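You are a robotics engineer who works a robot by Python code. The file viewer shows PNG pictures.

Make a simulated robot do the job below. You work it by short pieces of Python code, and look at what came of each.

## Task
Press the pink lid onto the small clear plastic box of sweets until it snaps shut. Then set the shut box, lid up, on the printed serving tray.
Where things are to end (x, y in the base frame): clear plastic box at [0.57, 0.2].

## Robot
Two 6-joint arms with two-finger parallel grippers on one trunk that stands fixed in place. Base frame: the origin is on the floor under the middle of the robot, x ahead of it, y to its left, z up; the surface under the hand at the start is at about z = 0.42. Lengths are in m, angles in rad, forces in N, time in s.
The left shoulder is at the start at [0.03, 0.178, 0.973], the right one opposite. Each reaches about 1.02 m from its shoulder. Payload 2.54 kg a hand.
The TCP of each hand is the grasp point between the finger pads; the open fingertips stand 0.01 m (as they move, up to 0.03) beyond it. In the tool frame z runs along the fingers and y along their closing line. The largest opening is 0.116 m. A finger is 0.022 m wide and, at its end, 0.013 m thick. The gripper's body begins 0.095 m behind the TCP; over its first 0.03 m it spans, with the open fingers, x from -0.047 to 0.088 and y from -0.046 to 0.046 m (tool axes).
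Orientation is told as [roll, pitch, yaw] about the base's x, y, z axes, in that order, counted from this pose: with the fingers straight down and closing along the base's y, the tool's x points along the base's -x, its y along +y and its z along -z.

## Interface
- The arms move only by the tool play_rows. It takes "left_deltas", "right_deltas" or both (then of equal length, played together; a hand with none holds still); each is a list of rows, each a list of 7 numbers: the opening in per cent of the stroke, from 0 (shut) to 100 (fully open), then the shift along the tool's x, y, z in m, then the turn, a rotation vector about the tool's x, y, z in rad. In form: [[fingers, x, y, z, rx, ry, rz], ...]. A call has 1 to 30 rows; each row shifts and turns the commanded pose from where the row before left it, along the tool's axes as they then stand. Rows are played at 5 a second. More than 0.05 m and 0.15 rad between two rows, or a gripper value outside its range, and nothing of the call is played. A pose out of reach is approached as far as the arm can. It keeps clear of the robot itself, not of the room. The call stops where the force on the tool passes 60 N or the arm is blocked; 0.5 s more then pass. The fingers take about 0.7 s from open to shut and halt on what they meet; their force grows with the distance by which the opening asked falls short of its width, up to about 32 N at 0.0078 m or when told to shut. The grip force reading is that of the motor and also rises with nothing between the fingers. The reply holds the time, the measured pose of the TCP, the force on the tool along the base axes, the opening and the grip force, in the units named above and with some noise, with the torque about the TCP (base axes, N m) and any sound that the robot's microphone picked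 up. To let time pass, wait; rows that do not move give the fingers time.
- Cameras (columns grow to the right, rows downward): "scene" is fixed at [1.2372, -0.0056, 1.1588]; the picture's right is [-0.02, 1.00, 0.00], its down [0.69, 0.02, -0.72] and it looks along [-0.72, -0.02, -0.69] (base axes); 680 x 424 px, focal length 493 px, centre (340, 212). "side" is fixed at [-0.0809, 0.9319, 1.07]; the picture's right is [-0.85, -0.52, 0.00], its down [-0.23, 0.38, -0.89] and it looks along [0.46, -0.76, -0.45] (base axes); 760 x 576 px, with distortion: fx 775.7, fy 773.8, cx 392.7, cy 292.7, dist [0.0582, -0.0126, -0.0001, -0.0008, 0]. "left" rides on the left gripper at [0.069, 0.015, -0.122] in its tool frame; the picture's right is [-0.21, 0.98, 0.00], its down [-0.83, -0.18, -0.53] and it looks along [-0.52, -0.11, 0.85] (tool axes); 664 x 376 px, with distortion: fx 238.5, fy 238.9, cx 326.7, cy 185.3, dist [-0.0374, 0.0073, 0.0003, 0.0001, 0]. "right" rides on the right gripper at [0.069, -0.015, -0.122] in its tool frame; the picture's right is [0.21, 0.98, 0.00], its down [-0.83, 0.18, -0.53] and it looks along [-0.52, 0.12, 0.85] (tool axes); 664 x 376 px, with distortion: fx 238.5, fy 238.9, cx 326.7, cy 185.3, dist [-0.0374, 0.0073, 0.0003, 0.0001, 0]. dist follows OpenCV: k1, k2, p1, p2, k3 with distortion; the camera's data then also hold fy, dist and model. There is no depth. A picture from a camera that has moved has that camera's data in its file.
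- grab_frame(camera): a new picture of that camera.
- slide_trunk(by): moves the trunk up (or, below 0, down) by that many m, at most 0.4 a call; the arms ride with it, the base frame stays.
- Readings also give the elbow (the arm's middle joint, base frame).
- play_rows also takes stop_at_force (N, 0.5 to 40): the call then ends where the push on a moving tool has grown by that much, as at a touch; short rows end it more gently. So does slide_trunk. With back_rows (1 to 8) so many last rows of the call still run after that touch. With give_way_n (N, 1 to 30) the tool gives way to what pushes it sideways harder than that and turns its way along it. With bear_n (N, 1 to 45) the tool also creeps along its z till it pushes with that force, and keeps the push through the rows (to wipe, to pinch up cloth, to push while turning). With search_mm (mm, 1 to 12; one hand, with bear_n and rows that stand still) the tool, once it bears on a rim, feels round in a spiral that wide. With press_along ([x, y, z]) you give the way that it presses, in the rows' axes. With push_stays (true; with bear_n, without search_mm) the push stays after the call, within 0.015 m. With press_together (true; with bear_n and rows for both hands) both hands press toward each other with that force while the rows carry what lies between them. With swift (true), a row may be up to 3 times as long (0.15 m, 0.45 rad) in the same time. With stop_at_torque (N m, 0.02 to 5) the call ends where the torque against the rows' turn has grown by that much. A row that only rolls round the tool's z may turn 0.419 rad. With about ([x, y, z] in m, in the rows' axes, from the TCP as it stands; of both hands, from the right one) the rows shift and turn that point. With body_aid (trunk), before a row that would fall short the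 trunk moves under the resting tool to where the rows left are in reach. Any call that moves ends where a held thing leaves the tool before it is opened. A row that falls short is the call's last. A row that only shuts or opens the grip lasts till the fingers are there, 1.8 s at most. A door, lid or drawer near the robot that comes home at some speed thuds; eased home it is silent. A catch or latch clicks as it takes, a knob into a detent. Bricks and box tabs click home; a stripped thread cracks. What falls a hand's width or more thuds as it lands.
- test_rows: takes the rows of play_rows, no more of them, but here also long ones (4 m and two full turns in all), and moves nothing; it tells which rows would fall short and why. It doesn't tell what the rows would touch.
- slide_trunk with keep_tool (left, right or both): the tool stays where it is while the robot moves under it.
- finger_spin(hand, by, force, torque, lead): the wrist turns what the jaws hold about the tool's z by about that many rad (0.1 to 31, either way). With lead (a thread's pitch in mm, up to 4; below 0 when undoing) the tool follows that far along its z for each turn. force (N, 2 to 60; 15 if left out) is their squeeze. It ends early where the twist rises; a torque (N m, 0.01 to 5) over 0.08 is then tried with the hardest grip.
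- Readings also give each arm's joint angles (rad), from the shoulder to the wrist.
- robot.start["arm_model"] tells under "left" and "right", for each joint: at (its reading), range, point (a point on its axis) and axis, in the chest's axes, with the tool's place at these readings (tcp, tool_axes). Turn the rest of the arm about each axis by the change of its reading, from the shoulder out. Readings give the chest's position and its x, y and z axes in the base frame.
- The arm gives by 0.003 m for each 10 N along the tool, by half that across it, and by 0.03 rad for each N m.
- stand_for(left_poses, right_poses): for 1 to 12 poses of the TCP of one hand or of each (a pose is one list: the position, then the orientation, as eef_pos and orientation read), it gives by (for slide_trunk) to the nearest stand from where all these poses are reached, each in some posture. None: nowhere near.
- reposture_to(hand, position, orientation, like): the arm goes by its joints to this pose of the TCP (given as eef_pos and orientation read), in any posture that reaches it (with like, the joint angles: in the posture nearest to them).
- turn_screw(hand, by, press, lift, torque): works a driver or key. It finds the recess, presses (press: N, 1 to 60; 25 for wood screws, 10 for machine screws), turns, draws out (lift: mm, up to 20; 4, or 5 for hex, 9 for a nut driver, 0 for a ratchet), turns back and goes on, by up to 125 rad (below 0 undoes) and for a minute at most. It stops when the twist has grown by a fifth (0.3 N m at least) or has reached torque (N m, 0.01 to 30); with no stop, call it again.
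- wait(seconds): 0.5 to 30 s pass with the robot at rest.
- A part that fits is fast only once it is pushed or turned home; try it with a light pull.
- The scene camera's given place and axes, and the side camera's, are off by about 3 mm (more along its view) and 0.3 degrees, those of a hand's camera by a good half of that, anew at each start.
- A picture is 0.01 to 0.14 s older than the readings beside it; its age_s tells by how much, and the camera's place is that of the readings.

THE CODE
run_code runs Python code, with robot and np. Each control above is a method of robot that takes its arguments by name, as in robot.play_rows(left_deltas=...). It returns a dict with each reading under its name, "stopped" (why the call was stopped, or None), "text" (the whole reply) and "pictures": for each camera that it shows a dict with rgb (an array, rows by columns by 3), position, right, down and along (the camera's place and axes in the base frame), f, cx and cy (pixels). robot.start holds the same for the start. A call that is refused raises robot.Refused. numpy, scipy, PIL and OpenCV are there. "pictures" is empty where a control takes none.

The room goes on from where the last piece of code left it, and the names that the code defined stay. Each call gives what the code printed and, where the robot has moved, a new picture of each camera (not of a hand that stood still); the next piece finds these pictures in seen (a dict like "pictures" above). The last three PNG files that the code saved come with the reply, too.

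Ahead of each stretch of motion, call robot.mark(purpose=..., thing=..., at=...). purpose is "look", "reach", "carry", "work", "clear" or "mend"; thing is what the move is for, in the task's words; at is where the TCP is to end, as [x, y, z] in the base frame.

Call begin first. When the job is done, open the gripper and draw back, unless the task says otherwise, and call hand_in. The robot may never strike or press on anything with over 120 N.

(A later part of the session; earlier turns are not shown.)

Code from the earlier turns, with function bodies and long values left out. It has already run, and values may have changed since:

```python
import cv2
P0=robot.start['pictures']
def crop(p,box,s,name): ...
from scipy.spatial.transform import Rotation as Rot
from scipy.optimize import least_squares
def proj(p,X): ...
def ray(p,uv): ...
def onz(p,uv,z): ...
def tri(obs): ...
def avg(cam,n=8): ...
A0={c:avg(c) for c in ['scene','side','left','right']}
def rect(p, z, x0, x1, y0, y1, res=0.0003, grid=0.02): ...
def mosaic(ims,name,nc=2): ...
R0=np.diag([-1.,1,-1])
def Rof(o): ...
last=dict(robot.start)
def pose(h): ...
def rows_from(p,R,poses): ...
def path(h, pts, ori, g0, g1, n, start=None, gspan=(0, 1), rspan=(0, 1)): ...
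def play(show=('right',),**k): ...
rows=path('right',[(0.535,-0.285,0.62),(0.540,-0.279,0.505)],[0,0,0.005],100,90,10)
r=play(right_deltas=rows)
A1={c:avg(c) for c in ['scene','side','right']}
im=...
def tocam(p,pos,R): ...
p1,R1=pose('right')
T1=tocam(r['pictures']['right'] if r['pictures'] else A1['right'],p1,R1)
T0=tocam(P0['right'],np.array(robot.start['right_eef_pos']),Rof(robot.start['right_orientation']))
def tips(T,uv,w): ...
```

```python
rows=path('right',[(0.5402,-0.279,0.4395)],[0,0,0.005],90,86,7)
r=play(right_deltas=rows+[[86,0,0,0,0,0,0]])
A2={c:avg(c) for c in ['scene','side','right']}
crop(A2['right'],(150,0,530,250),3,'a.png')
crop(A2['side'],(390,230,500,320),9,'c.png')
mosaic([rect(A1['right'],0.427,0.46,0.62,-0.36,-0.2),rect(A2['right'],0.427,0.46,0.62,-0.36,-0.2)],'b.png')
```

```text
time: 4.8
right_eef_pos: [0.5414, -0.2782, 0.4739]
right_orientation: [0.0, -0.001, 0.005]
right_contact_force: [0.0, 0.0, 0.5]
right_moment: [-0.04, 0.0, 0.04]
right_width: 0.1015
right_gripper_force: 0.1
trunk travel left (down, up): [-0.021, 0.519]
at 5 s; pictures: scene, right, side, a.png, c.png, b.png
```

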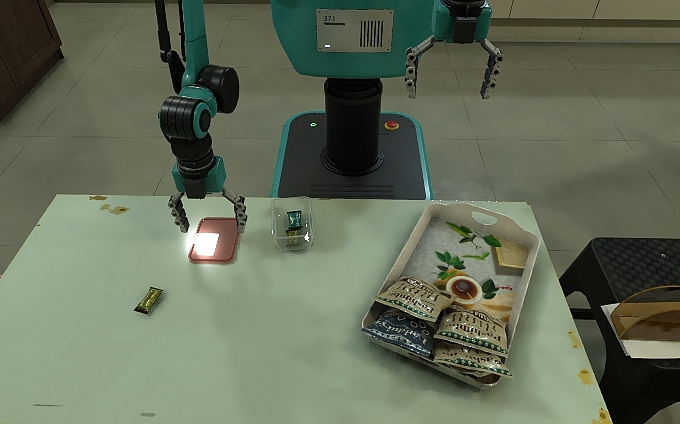

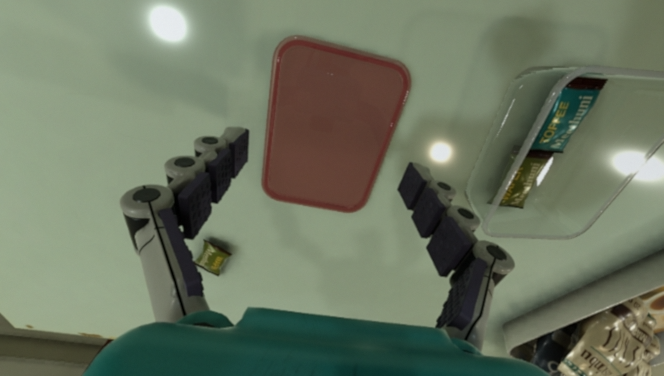

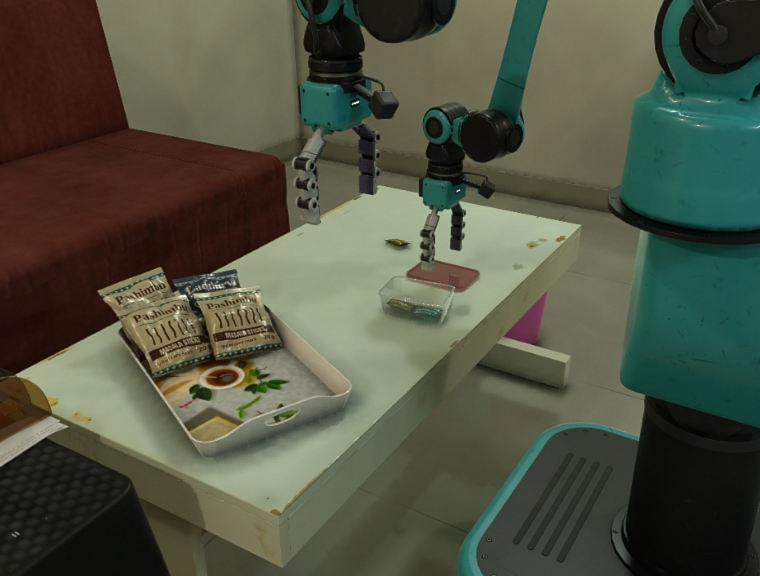

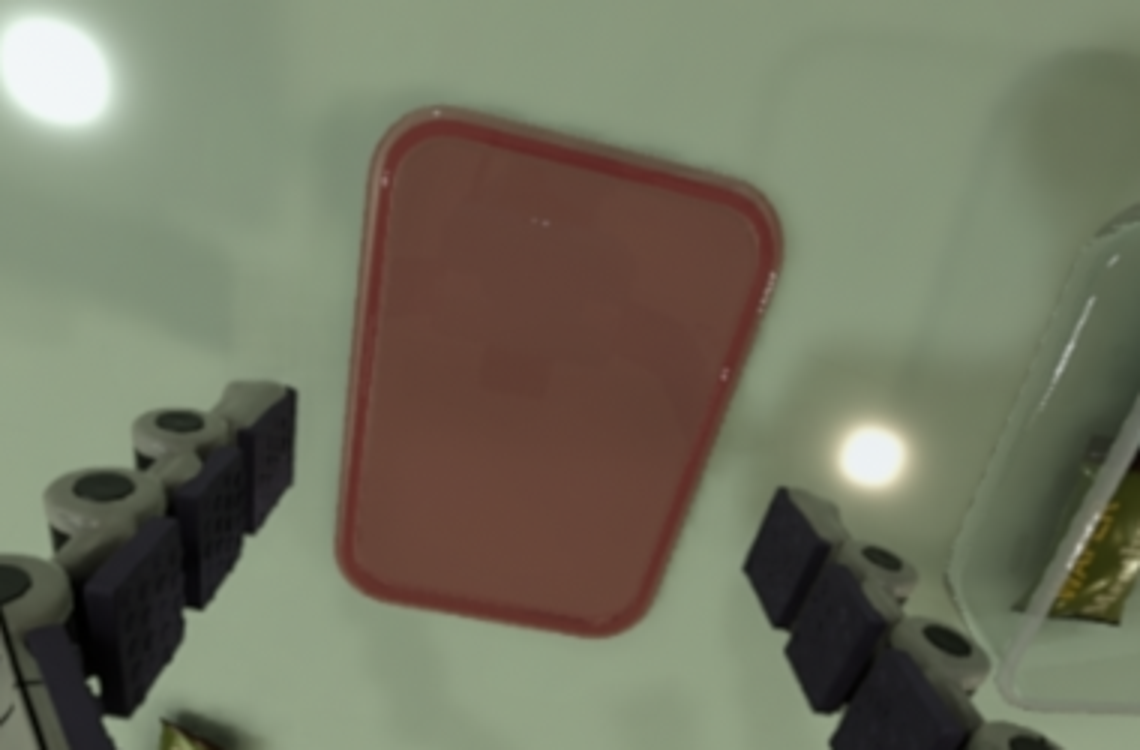

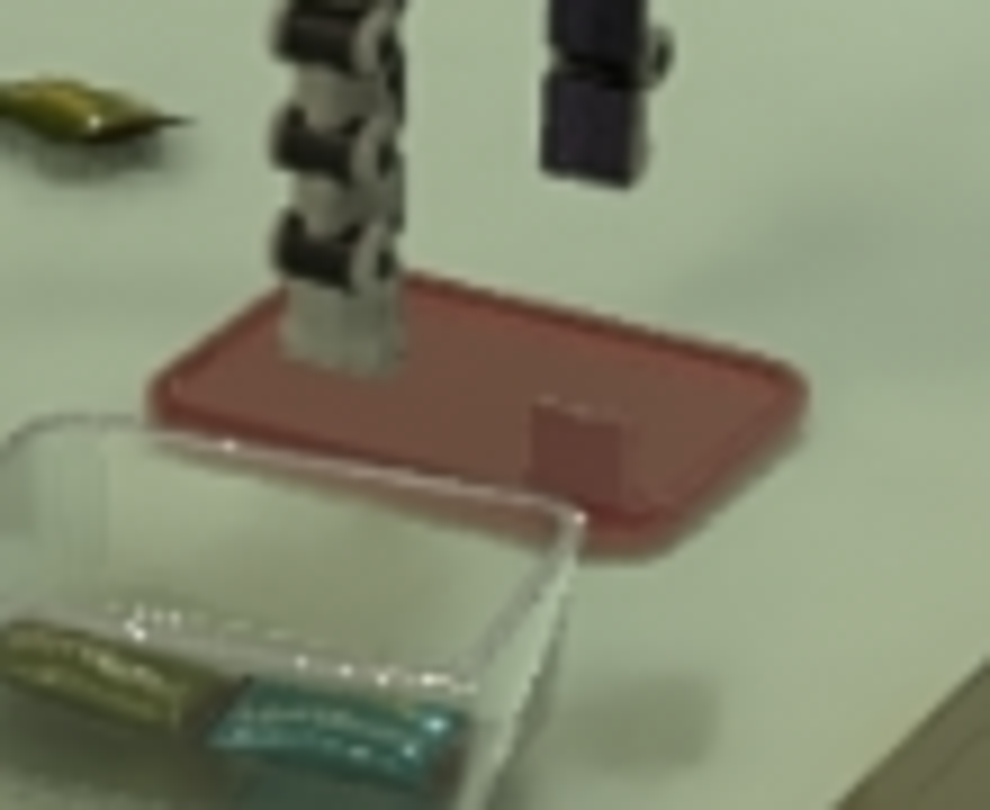

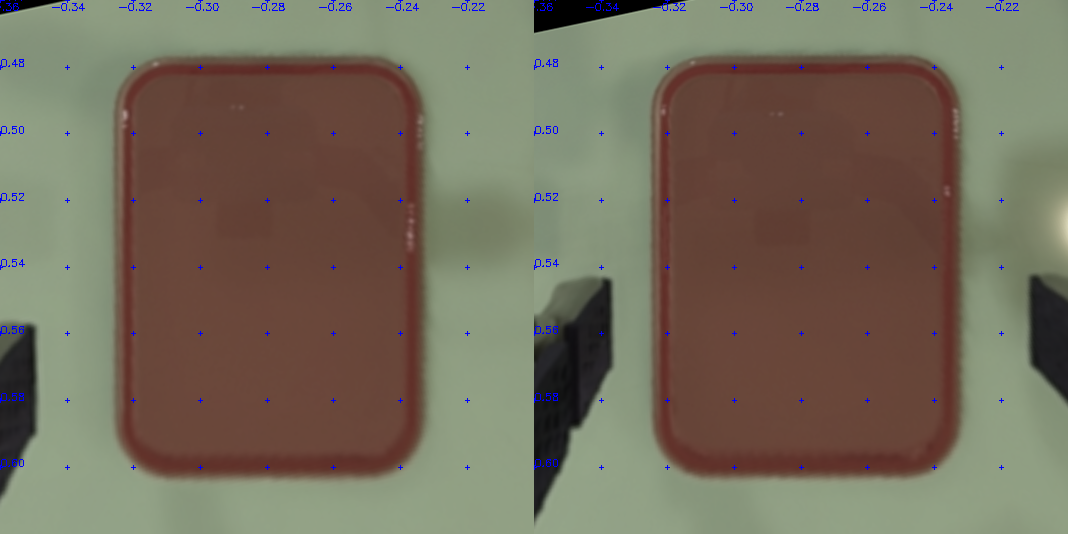

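```python
print(r['stopped']); print(r['text']); print(np.array(rows))
rows=path('right',[(0.5402,-0.279,0.4385)],[0,0,0.005],86,86,4)
print(robot.test_rows(right_deltas=rows)['text'])
print(robot.stand_for(right_poses=[[0.5402,-0.279,0.438,0,0,0],[0.51,-0.122,0.475,0,0,0.13],[0.51,-0.122,0.455,0,0,0.13],[0.57,0.2,0.455,0,0,-0.35]])['text'])
```

```text
None
time: 4.8
left_eef_pos: [0.4614, 0.164, 0.7301]
left_orientation: [0.002, 0.001, 0.0]
left_contact_force: [0.8, -0.1, -0.4]
left_moment: [0.0, -0.02, 0.01]
left_width: 0.1159
left_gripper_force: 0.0
left_joint angles: [-0.031, 0.562, 0.0, 2.697, 0.0, 1.569, 0.031]
left_elbow: [0.218, 0.1707, 1.2741]
right_eef_pos: [0.5414, -0.2782, 0.4739]
right_orientation: [0.0, -0.001, 0.005]
right_contact_force: [0.0, 0.0, 0.5]
right_moment: [-0.04, 0.0, 0.04]
right_width: 0.1015
right_gripper_force: 0.1
right_joint angles: [0.197, 1.381, 0.0, 2.918, 0.002, 1.569, -0.201]
right_elbow: [0.3702, -0.2443, 1.0405]
right hand out of reach, approached as far as the arm can: row 4 (row 4: joint 3 at its end (1 is at the shoulder); short by 0.008 m and 0.0 rad)
right joints allow a turn about the tool's z of: [3.142, -2.793]
trunk travel left (down, up): [-0.021, 0.519]
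chest position: [0.0032, -0.0003, 0.9713]
chest axes: [[1.0, 0.0, -0.0033], [0.0, 1.0, 0.0004], [0.0033, -0.0004, 1.0]]
[[89.4286 -0.      0.      0.005  -0.      0.0001  0.    ]
 [88.8571 -0.      0.      0.0097  0.      0.0001  0.    ]
 [88.2857 -0.      0.      0.0129 -0.      0.0002  0.    ]
 [87.7143 -0.      0.      0.014   0.      0.0002 -0.    ]
 [87.1429 -0.      0.      0.0129  0.      0.0002 -0.    ]
 [86.5714 -0.      0.      0.0097 -0.      0.0001  0.    ]
 [86.     -0.      0.      0.005  -0.      0.0001  0.    ]]
right hand would fall short: row 3 (row 3: joint 2, 3 at its end (1 is at the shoulder); short by 0.012 m and 0.0 rad; no clear posture reaches the last pose from here; with body_aid the robot looks for a place from which the rows are in reach)
by: None
at 5 s; pictures: scene, side
```

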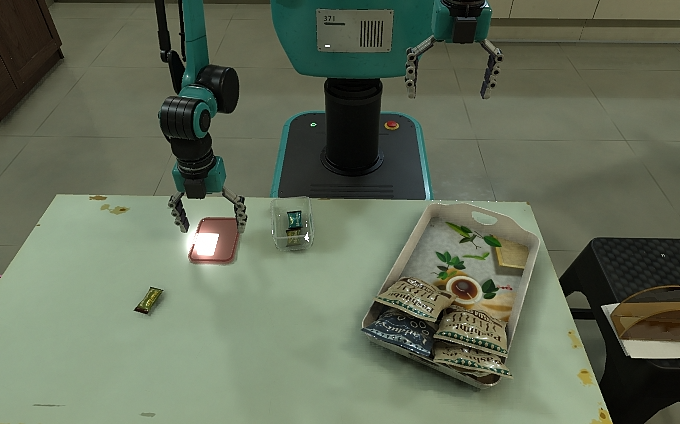

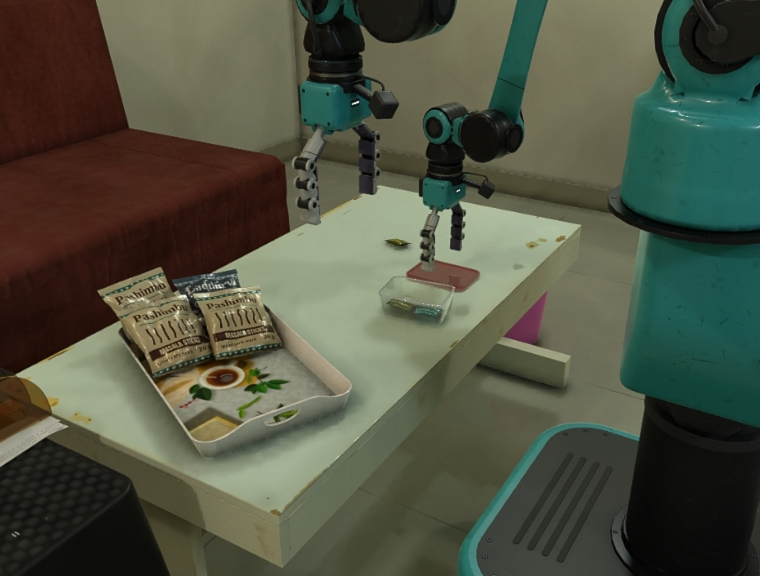

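```python
def play(show=('right',),**k):
    r=robot.play_rows(**k); rep(r,show); return r
def rep(r,show=('right',)):
    last.update(r)
    print('stopped:',r['stopped'])
    print('\n'.join(l for l in r['text'].split('\n') if not(l.startswith('chest') or '_elbow' in l or any(l.startswith(h+'_') for h in ('left','right') if h not in show))))
def ik(h,p,o,dz=-0.021):
    sh=np.array([0.0302,0.178 if h=='left' else -0.178,0.9728+dz]); w=np.array(p)-0.245*Rof(o)[:,2]-sh
    rr=np.hypot(*w[:2]); z=w[2]+0.003*rr+0.002; rr=rr-0.003*w[2]-0.1
    s=least_squares(lambda q:[.3536*np.sin(q[0])+.3263*np.sin(q[1])-rr,.3536*np.cos(q[0])+.3263*np.cos(q[1])-z],[1.2,2.8])
    return np.round(s.x,3), np.round(np.array([1.46608,2.9147])-s.x,3)
print(ik('right',[0.5414,-0.2782,0.4739],[0,0,0],0))
for pit in (0.1,0.12,0.14,0.16,0.18):
  for off in (0.003,0.010):
    a=[0.5402+off,-0.279,0.4385,0,pit,0.005]; b=[0.51+off,-0.122+off*.13,0.477,0,pit,0.135]; c=[0.51+off,-0.122+off*.13,0.495,0,pit,0.135]
    print(pit,off,ik('right',a[:3],a[3:])[1],ik('right',b[:3],b[3:])[1],[robot.stand_for(right_poses=[x])['text'] for x in (a,b)],robot.stand_for(right_poses=[a,b,c])['text'])
L=[[0.51,-0.122,0.462,0,0,0.13],[0.51,-0.122,0.49,0,0,0.13],[0.57,0.2,0.462,0,0,-0.38]]
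print([ik('left',x[:3],x[3:])[1] for x in L],robot.stand_for(left_poses=L)['text'])
```

```text
(array([1.379, 2.911]), array([0.087, 0.004]))
0.1 0.003 [0.025 0.075] [ 0.156 -0.012] ['by: None', 'by: None'] by: None
0.1 0.01 [0.019 0.096] [0.152 0.009] ['by: None', 'by: None'] by: None
0.12 0.003 [0.019 0.09 ] [0.152 0.002] ['by: None', 'by: None'] by: None
0.12 0.01 [0.013 0.111] [0.147 0.023] ['by: None', 'by: 0.0'] by: None
0.14 0.003 [0.013 0.104] [0.147 0.016] ['by: None', 'by: 0.0'] by: None
0.14 0.01 [0.006 0.126] [0.142 0.037] ['by: None', 'by: 0.0'] by: None
0.16 0.003 [0.007 0.119] [0.142 0.03 ] ['by: None', 'by: 0.0'] by: None
0.16 0.01 [-0.    0.14] [0.136 0.051] ['by: None', 'by: 0.0'] by: None
0.18 0.003 [-0.     0.133] [0.136 0.044] ['by: None', 'by: 0.0'] by: None
0.18 0.01 [-0.008  0.155] [0.13  0.065] ['by: None', 'by: 0.0'] by: None
[array([0.074, 0.145]), array([0.149, 0.164]), array([0.098, 0.067])] by: 0.0
at 5 s; pictures: scene, side
```

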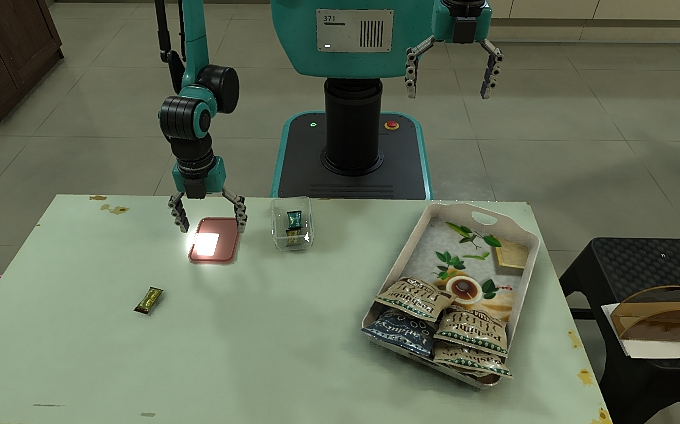

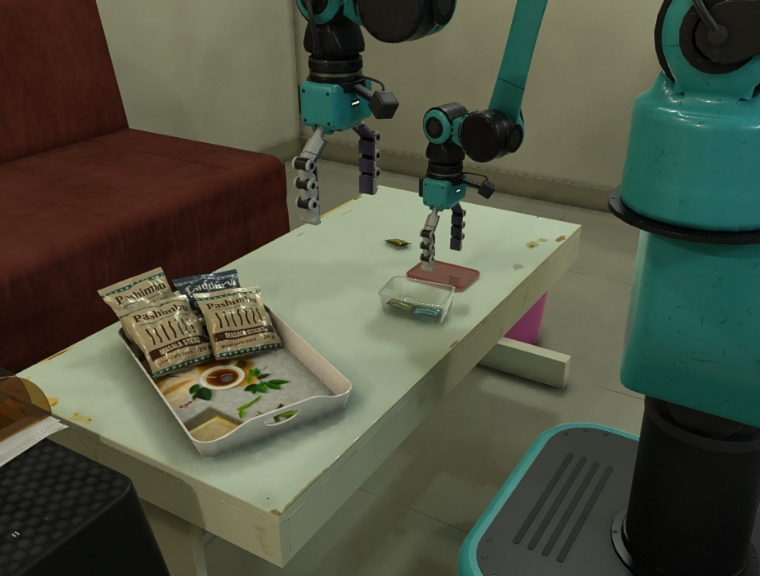

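```python
robot.mark(purpose='reach',thing='pink lid',at=[0.544,-0.279,0.44])
r=robot.slide_trunk(by=-0.021); rep(r); print(r['chest position'])
PIT=0.14
for z in (0.44,0.437,0.434):
    rows=path('right',[(0.544,-0.279,z)],[0,PIT,0.005],86,86,5)
    print(z,robot.test_rows(right_deltas=rows)['text'])
A3={c:avg(c) for c in ['right']}
mosaic([rect(A['right'],0.427,0.46,0.62,-0.36,-0.2) for A in (A0,A1,A2,A3)],'b.png')
```

```text
stopped: None
time: 5.7
right_eef_pos: [0.5419, -0.2802, 0.4529]
right_orientation: [0.0, -0.001, 0.005]
right_contact_force: [0.0, 0.4, -0.5]
right_moment: [0.0, -0.01, 0.04]
right_width: 0.1015
right_gripper_force: 0.0
right_joint angles: [0.197, 1.379, 0.0, 2.918, 0.002, 1.569, -0.202]
trunk travel left (down, up): [0.0, 0.54]
[0.0036, -0.0012, 0.951]
0.44 every row is in reach
0.437 every row is in reach
0.434 right hand would fall short: row 5 (row 5: joint 2 at its end (1 is at the shoulder); short by 0.003 m and 0.017 rad; no clear posture reaches the last pose from here; it does with the tool turned by [0.192, -0.192, -0.035] rad about the base axes; with body_aid the robot looks for a place from which the rows are in reach)
at 6 s; pictures: scene, right, left, side, b.png
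```

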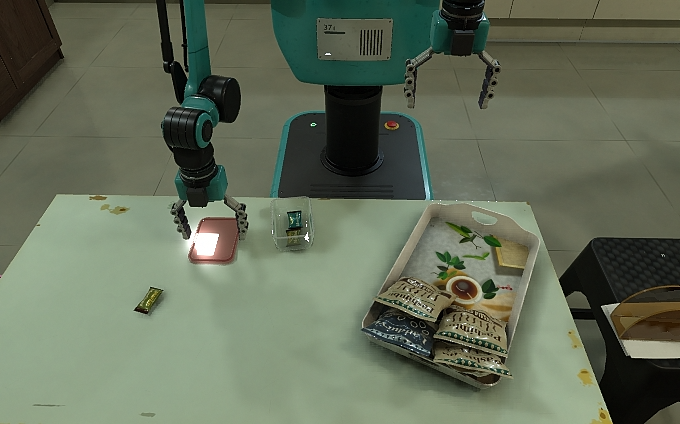

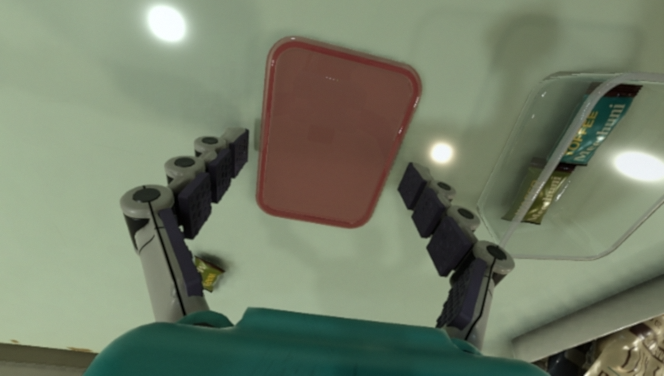

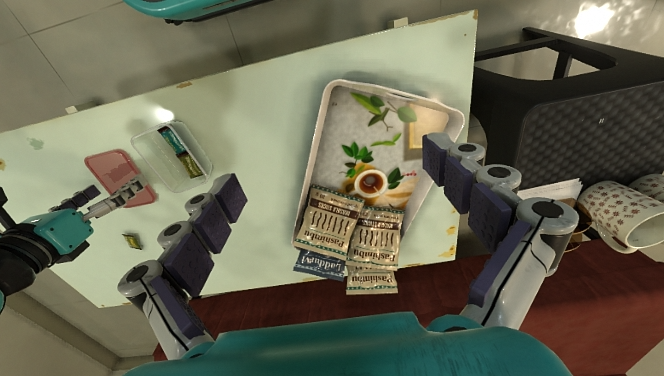

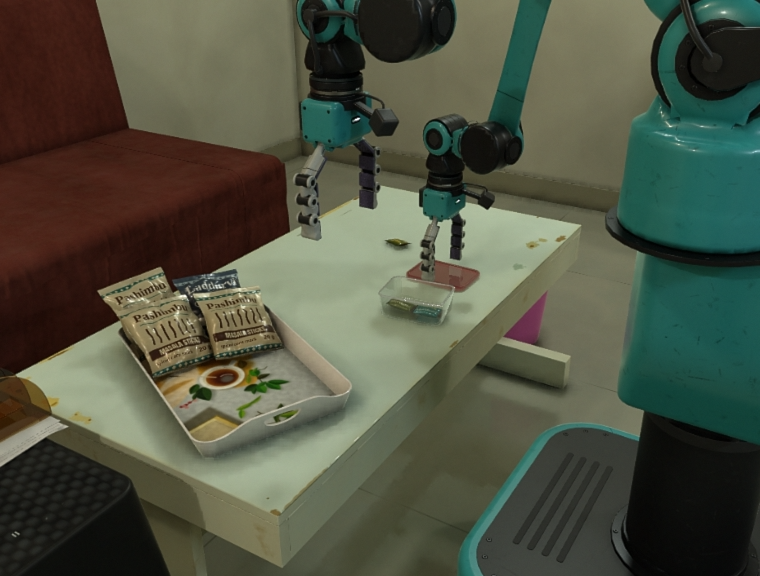

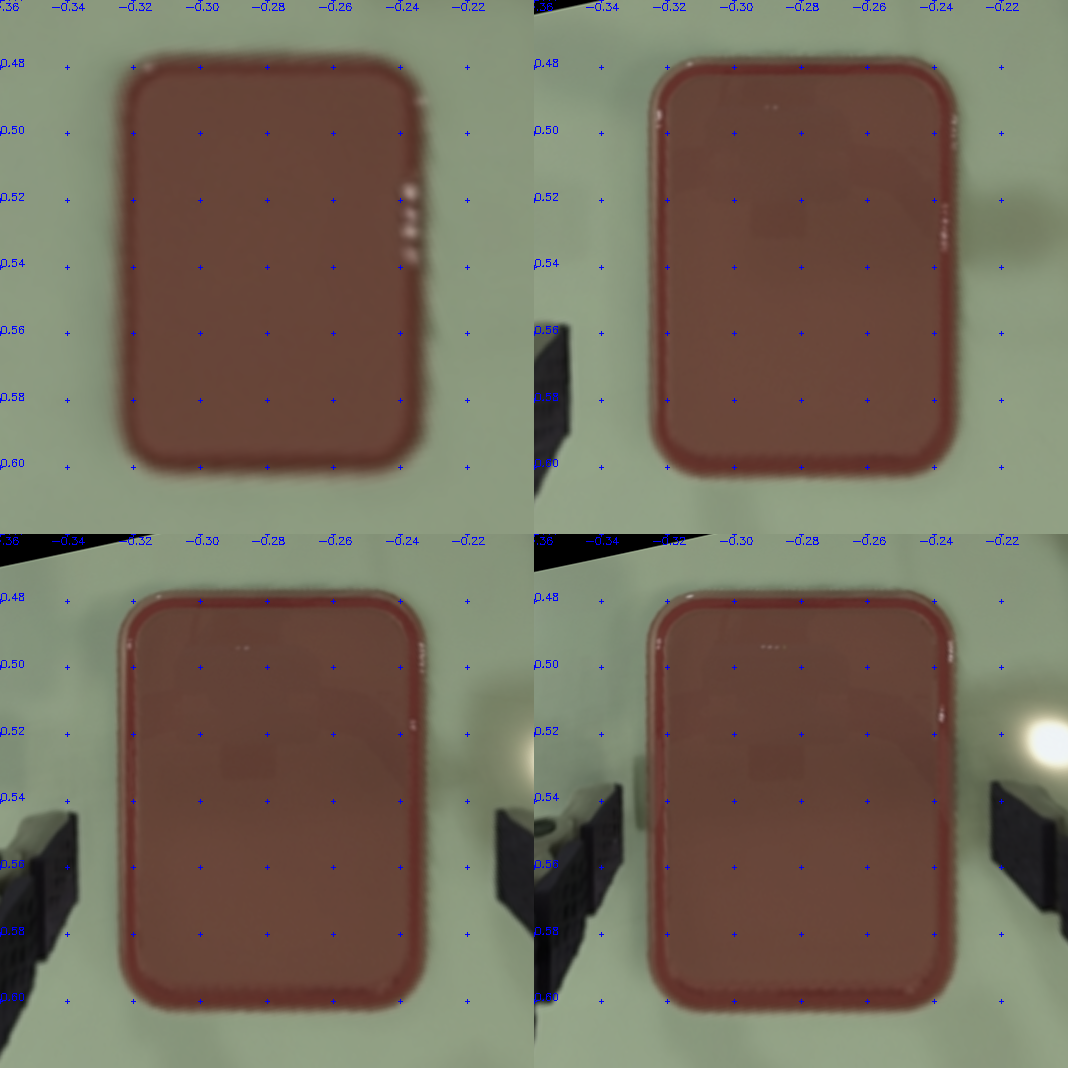

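```python
rows=path('right',[(0.544,-0.2795,0.4392)],[0,PIT,0.005],86,86,5)
r=play(right_deltas=rows+[[86,0,0,0,0,0,0]])
p,R=pose('right')
if r['stopped'] is None and abs(p[2]-0.4392)<0.0013 and abs(p[1]+0.2795)<0.002:
    r=play(right_deltas=[[80,0,0,0,0,0,0],[73,0,0,0,0,0,0],[73,0,0,0,0,0,0]])
A4={c:avg(c) for c in ['side','right']}
crop(A4['right'],(150,0,530,280),3,'a.png')
crop(A4['side'],(390,230,500,320),9,'c.png')
```

```text
stopped: None
time: 7.2
right_eef_pos: [0.5437, -0.2782, 0.4388]
right_orientation: [0.0, 0.15, 0.003]
right_contact_force: [-1.0, 0.7, 2.8]
right_moment: [-0.05, 0.04, -0.01]
right_width: 0.0985
right_gripper_force: 1.1
right_joint angles: [0.18, 1.452, 0.0, 2.81, -0.026, 1.712, -0.185]
right joints allow a turn about the tool's z of: [3.142, -2.793]
trunk travel left (down, up): [0.0, 0.54]
stopped: None
time: 8.4
right_eef_pos: [0.5424, -0.2778, 0.4413]
right_orientation: [0.0, 0.148, 0.005]
right_contact_force: [-2.9, -0.1, 9.7]
right_mean force: [-0.28, 0.14, 6.82]
right_moment: [0.0, -0.23, -0.01]
right_width: 0.0924
right_gripper_force: 28.1
right_joint angles: [0.18, 1.447, 0.0, 2.81, -0.026, 1.712, -0.187]
right joints allow a turn about the tool's z of: [3.142, -2.793]
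trunk travel left (down, up): [0.0, 0.54]
at 8 s; pictures: scene, right, side, a.png, c.png
```

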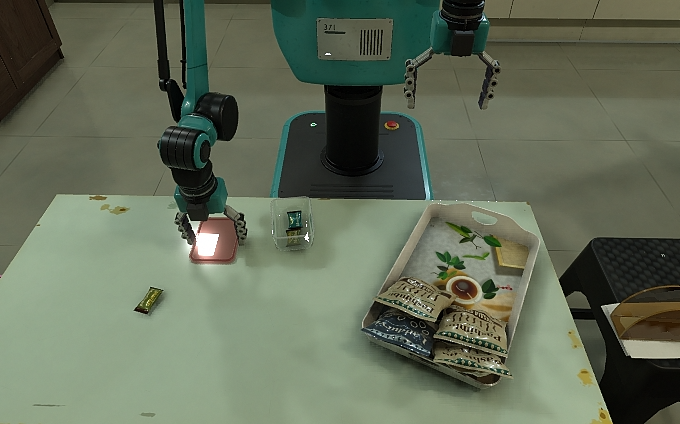

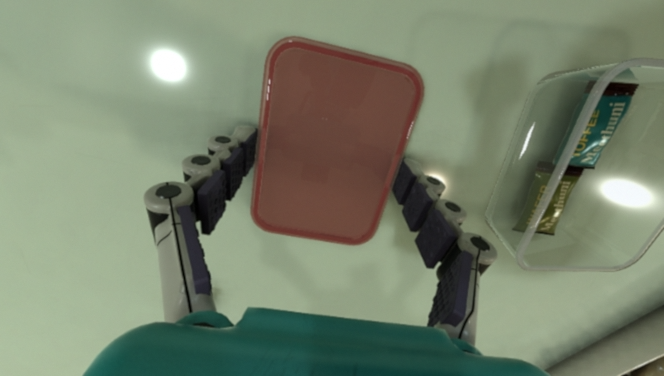

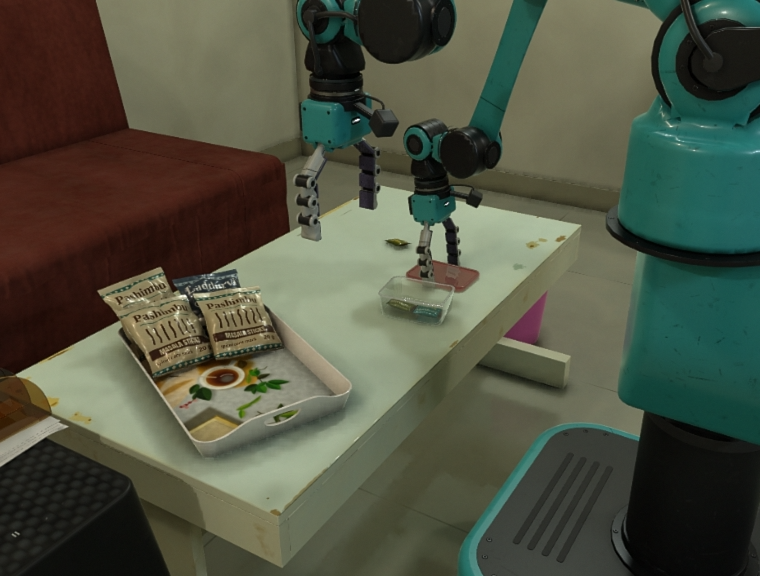

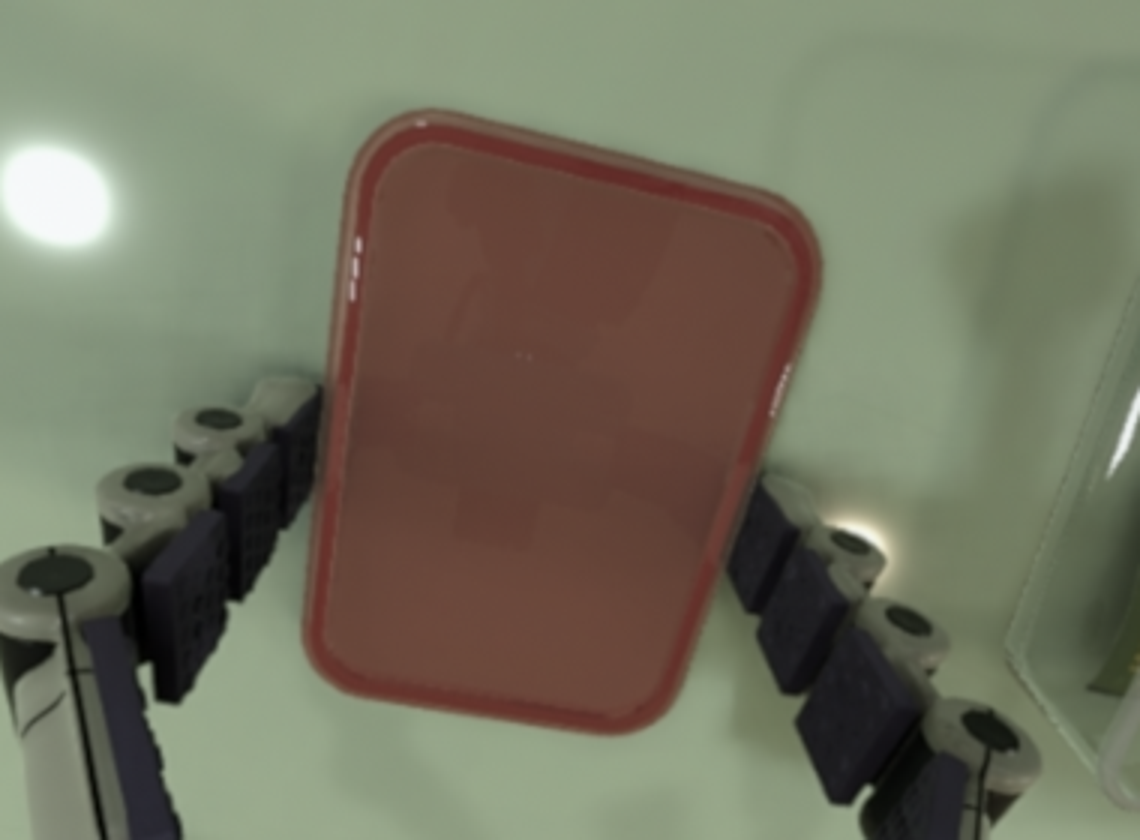

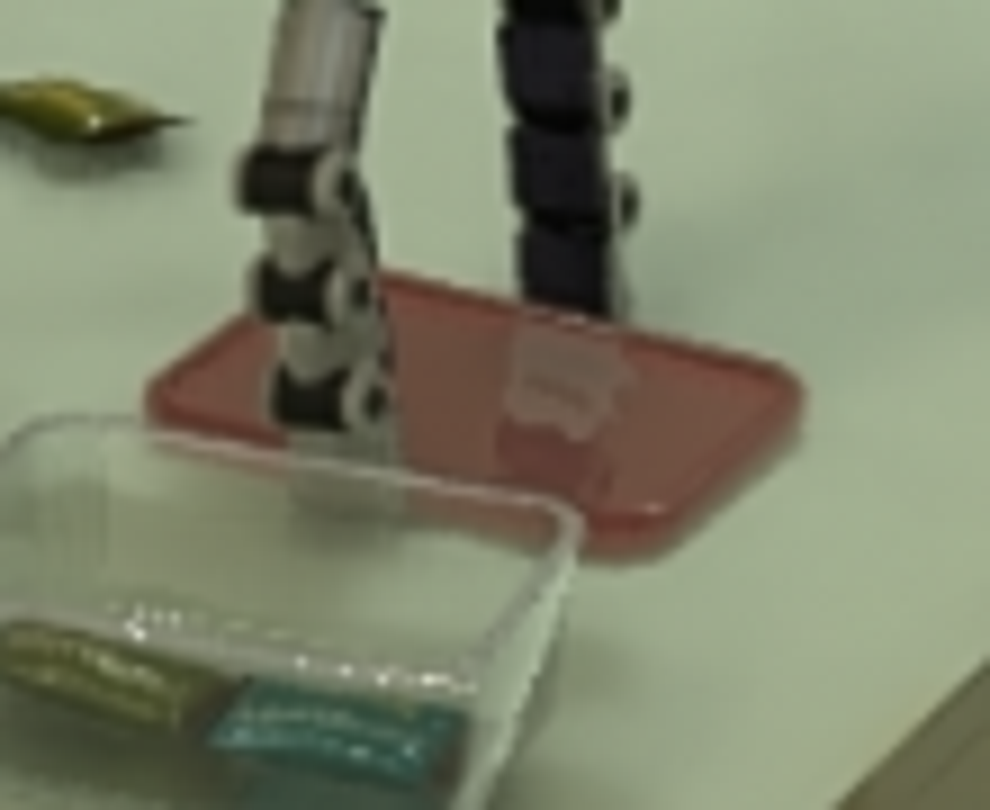

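```python
pg,Rg=pose('right')
def rr(cx,cy,yaw,L,W,rad,z,n=10,m=14):
    pts=[];nr=[]
    cs=[(L/2-rad,W/2-rad,0),(-L/2+rad,W/2-rad,1),(-L/2+rad,-W/2+rad,2),(L/2-rad,-W/2+rad,3)]
    for i,(a,b,k) in enumerate(cs):
        for t in np.linspace(k*np.pi/2,(k+1)*np.pi/2,n):
            pts.append((a+rad*np.cos(t),b+rad*np.sin(t))); nr.append((np.cos(t),np.sin(t)))
        a2,b2,_=cs[(i+1)%4]
        for s in np.linspace(0,1,m+2)[1:-1]:
            pts.append((a+(a2-a)*s+rad*np.cos(t),b+(b2-b)*s+rad*np.sin(t))); nr.append((np.cos(t),np.sin(t)))
    M=np.array([[np.cos(yaw),-np.sin(yaw)],[np.sin(yaw),np.cos(yaw)]])
    pts=np.array(pts)@M.T+[cx,cy]; nr=np.array(nr)@M.T
    return np.c_[pts,np.full(len(pts),z)],np.c_[nr,np.zeros(len(nr))]
def over(p,z,c,shapes,half=0.08,res=0.0003,gain=1.8):
    x0,y0=c[0]-half,c[1]-half
    im=rect(p,z,x0,x0+2*half,y0,y0+2*half,res,grid=None)[:int(2*half/res),:int(2*half/res)].astype(float)
    m=np.median(im); im=np.clip((im-m)*gain+140,0,255).astype(np.uint8)
    for S in shapes:
        for q in S[::2]: cv2.circle(im,(int(round((q[1]-y0)/res)),int(round((q[0]-x0)/res))),1,(0,0,255),-1)
    return im
B=[0.5098,-0.1222,0.135,0.120,0.088,0.014]
mosaic([over(A['right'],0.465,(0.51,-0.122),[rr(*B,0.465)[0]]) for A in (A1,A2,A3,A4)],'a.png')
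Ld=[0.5403,-0.2785,0.005,0.125,0.091,0.016]
mosaic([over(A['right'],0.427,(0.54,-0.279),[rr(*Ld,0.427)[0]],gain=1.3) for A in (A1,A2,A3,A4)],'b.png')
```

```text
at 8 s; pictures: a.png, b.png
```

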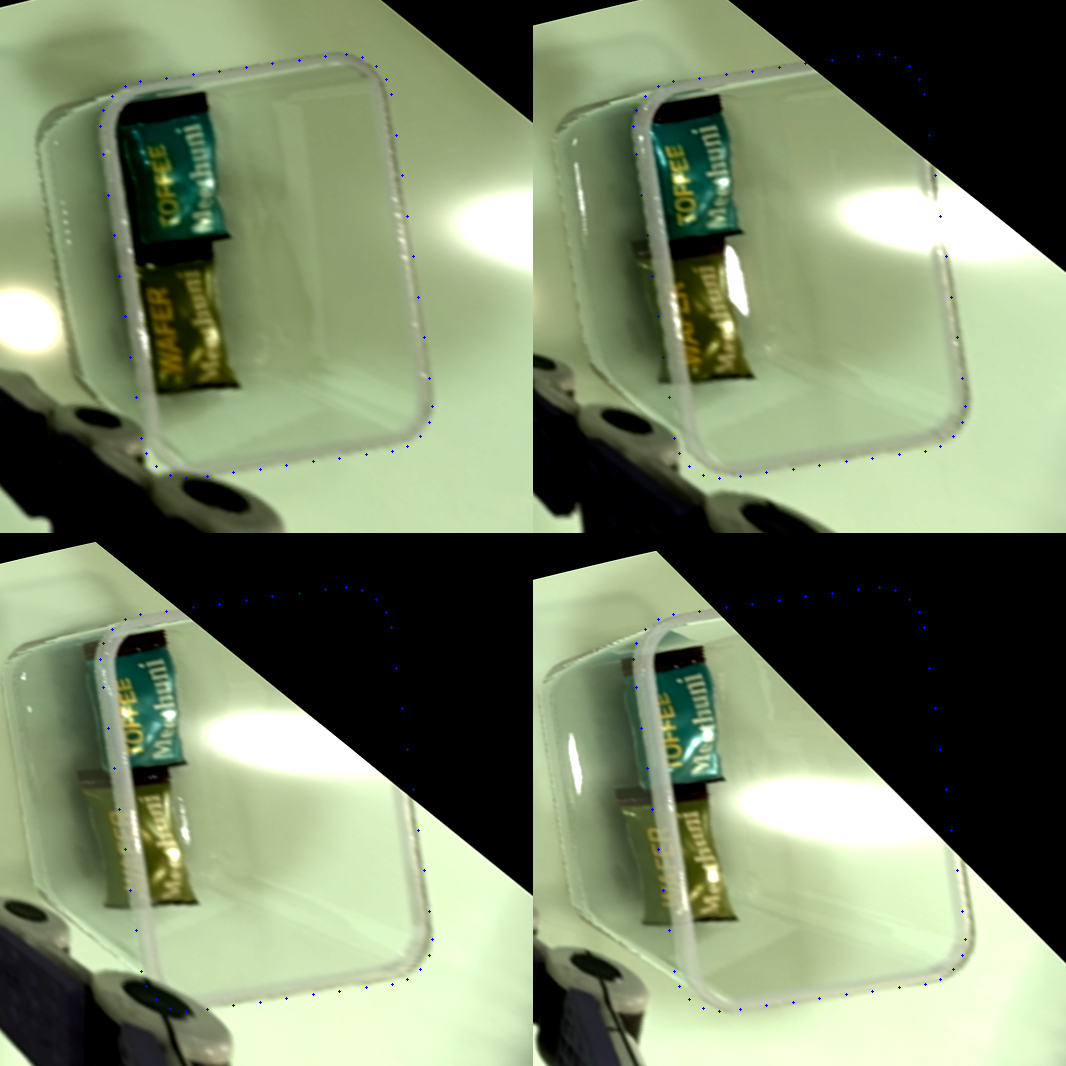

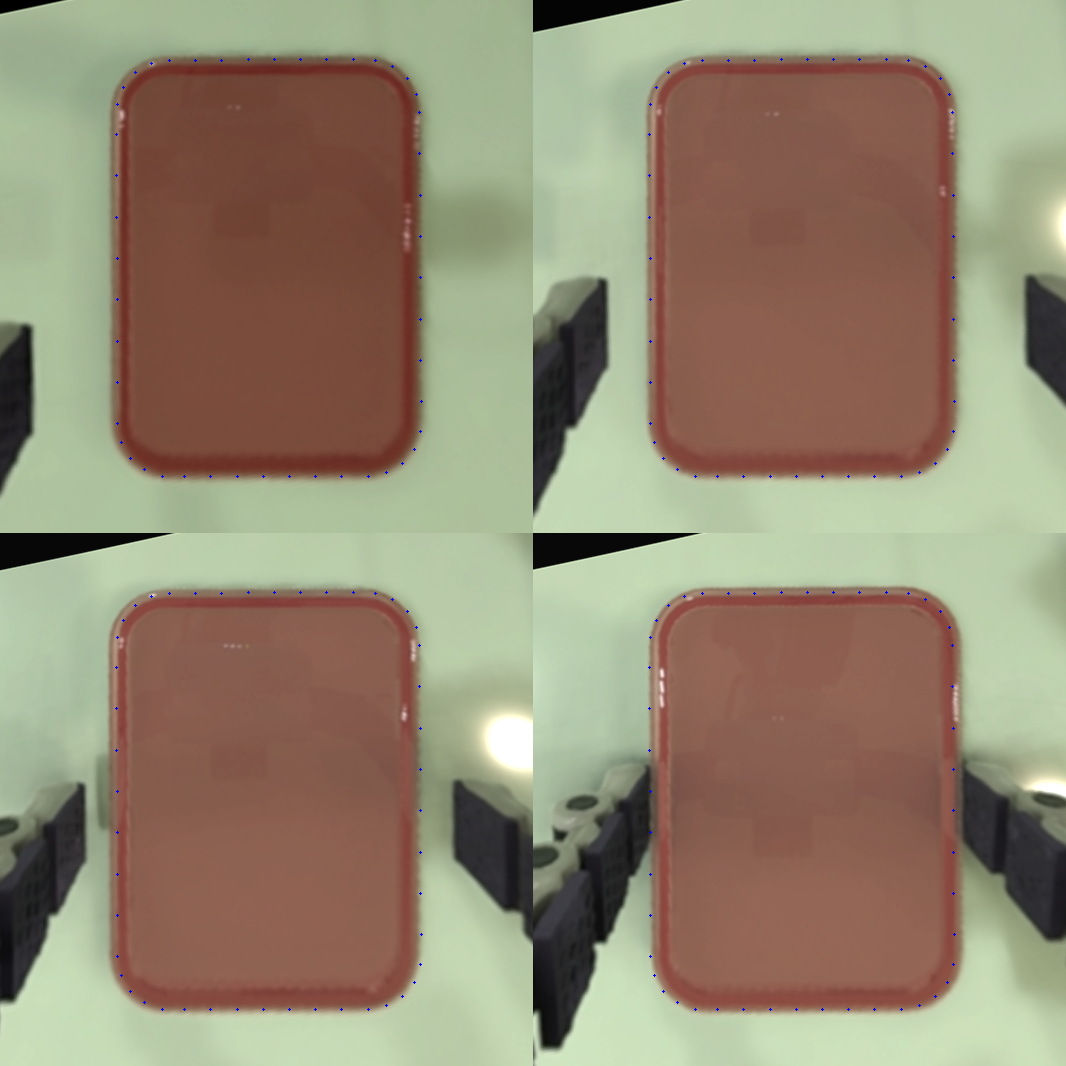

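```python
lid_t=Rg.T@(np.array([0.5398,-0.2771,0.427])-pg); lidR_t=Rg.T@Rot.from_euler('z',0.006).as_matrix()
def tool_for(c,yaw):
    R=Rot.from_euler('z',yaw).as_matrix()@lidR_t.T
    return np.array(c)-R@lid_t, Rot.from_matrix(R@R0).as_euler('xyz')
ph,oh=tool_for([0.5096,-0.1224,0.485],0.135); print(ph,oh)
st=(np.array([0.5437,-0.2782,0.4385]),Rof([0,0.149,0.004]))
rows=path('right',[(0.543,-0.278,0.54),(0.525,-0.21,0.535),ph+[0,0,0.03],ph],oh,73,73,13,start=st,rspan=(0.2,0.9))
print(robot.test_rows(right_deltas=rows+[[73]+list(Rof(oh).T@np.array([0,0,-0.022]))+[0,0,0]])['text'])
p,R=st
for w in rows:
    p=p+R@np.array(w[1:4]); R=R@Rot.from_rotvec(w[4:]).as_matrix(); print(p)
```

```text
[ 0.5123 -0.1228  0.4993] [-0.     0.148  0.134]
every row is in reach
[ 0.5436 -0.2781  0.4453]
[ 0.5433 -0.2772  0.4568]
[ 0.5425 -0.2745  0.4723]
[ 0.5407 -0.2676  0.4905]
[ 0.5375 -0.2541  0.5078]
[ 0.5329 -0.234   0.5199]
[ 0.528  -0.2107  0.5258]
[ 0.5234 -0.1871  0.527 ]
[ 0.5194 -0.1653  0.5249]
[ 0.5161 -0.1466  0.5204]
[ 0.5138 -0.1324  0.5138]
[ 0.5125 -0.1244  0.5058]
[ 0.5123 -0.1228  0.4993]
at 8 s; pictures: scene, side
```

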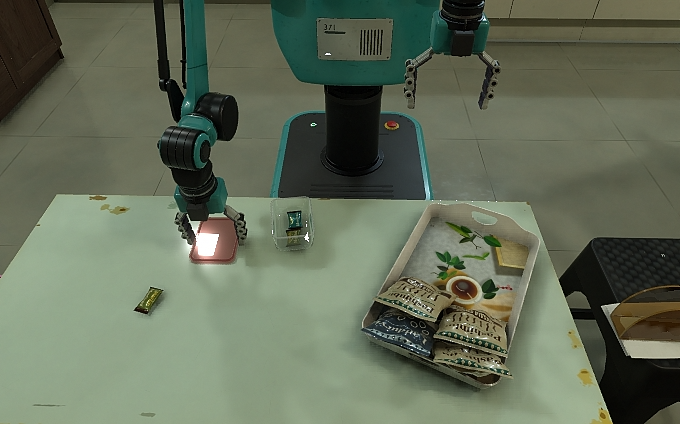

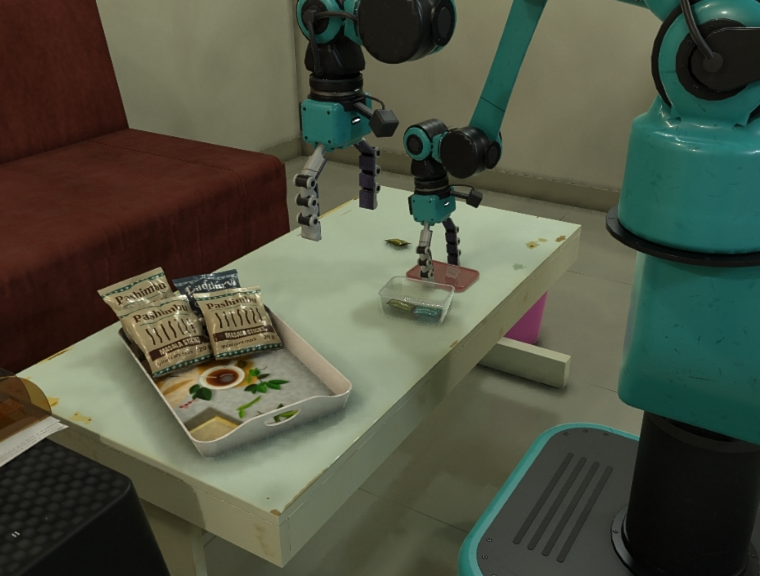

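```python
robot.mark(purpose='carry',thing='pink lid',at=[0.5123,-0.1228,0.482])
r=play(right_deltas=rows)
A5={c:avg(c) for c in ['side','right','scene','left']}
crop(A5['right'],(150,0,530,280),3,'a.png')
def up(p,b,s): return np.clip(cv2.resize(np.asarray(p['rgb'],np.float32)[b[1]:b[3],b[0]:b[2]],None,fx=s,fy=s,interpolation=cv2.INTER_CUBIC),0,255).astype(np.uint8)
mosaic([up(A5['side'],(365,245,475,335),5),up(A5['scene'],(240,170,350,260),5),up(A5['left'],(110,110,220,200),5),up(A0['side'],(365,245,475,335),5)],'c.png')
B=[0.5096,-0.1224,0.135,0.120,0.087,0.014]
mosaic([over(A5['right'],0.465,(0.51,-0.122),[rr(*B,0.465)[0]],gain=2.5),over(A5['right'],0.485,(0.51,-0.122),[rr(*B[:3],0.125,0.091,0.016,0.485)[0]],gain=1.3)],'b.png')
```

```text
stopped: None
time: 11.5
right_eef_pos: [0.5136, -0.1231, 0.5009]
right_orientation: [0.004, 0.144, 0.135]
right_contact_force: [-0.2, 0.3, -0.4]
right_moment: [0.0, 0.02, 0.03]
right_width: 0.0924
right_gripper_force: 27.7
right_joint angles: [-0.113, 1.255, 0.0, 2.887, 0.0, 1.712, -0.019]
right joints allow a turn about the tool's z of: [2.967, -2.967]
trunk travel left (down, up): [0.0, 0.54]
at 11 s; pictures: scene, right, side, a.png, c.png, b.png
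```

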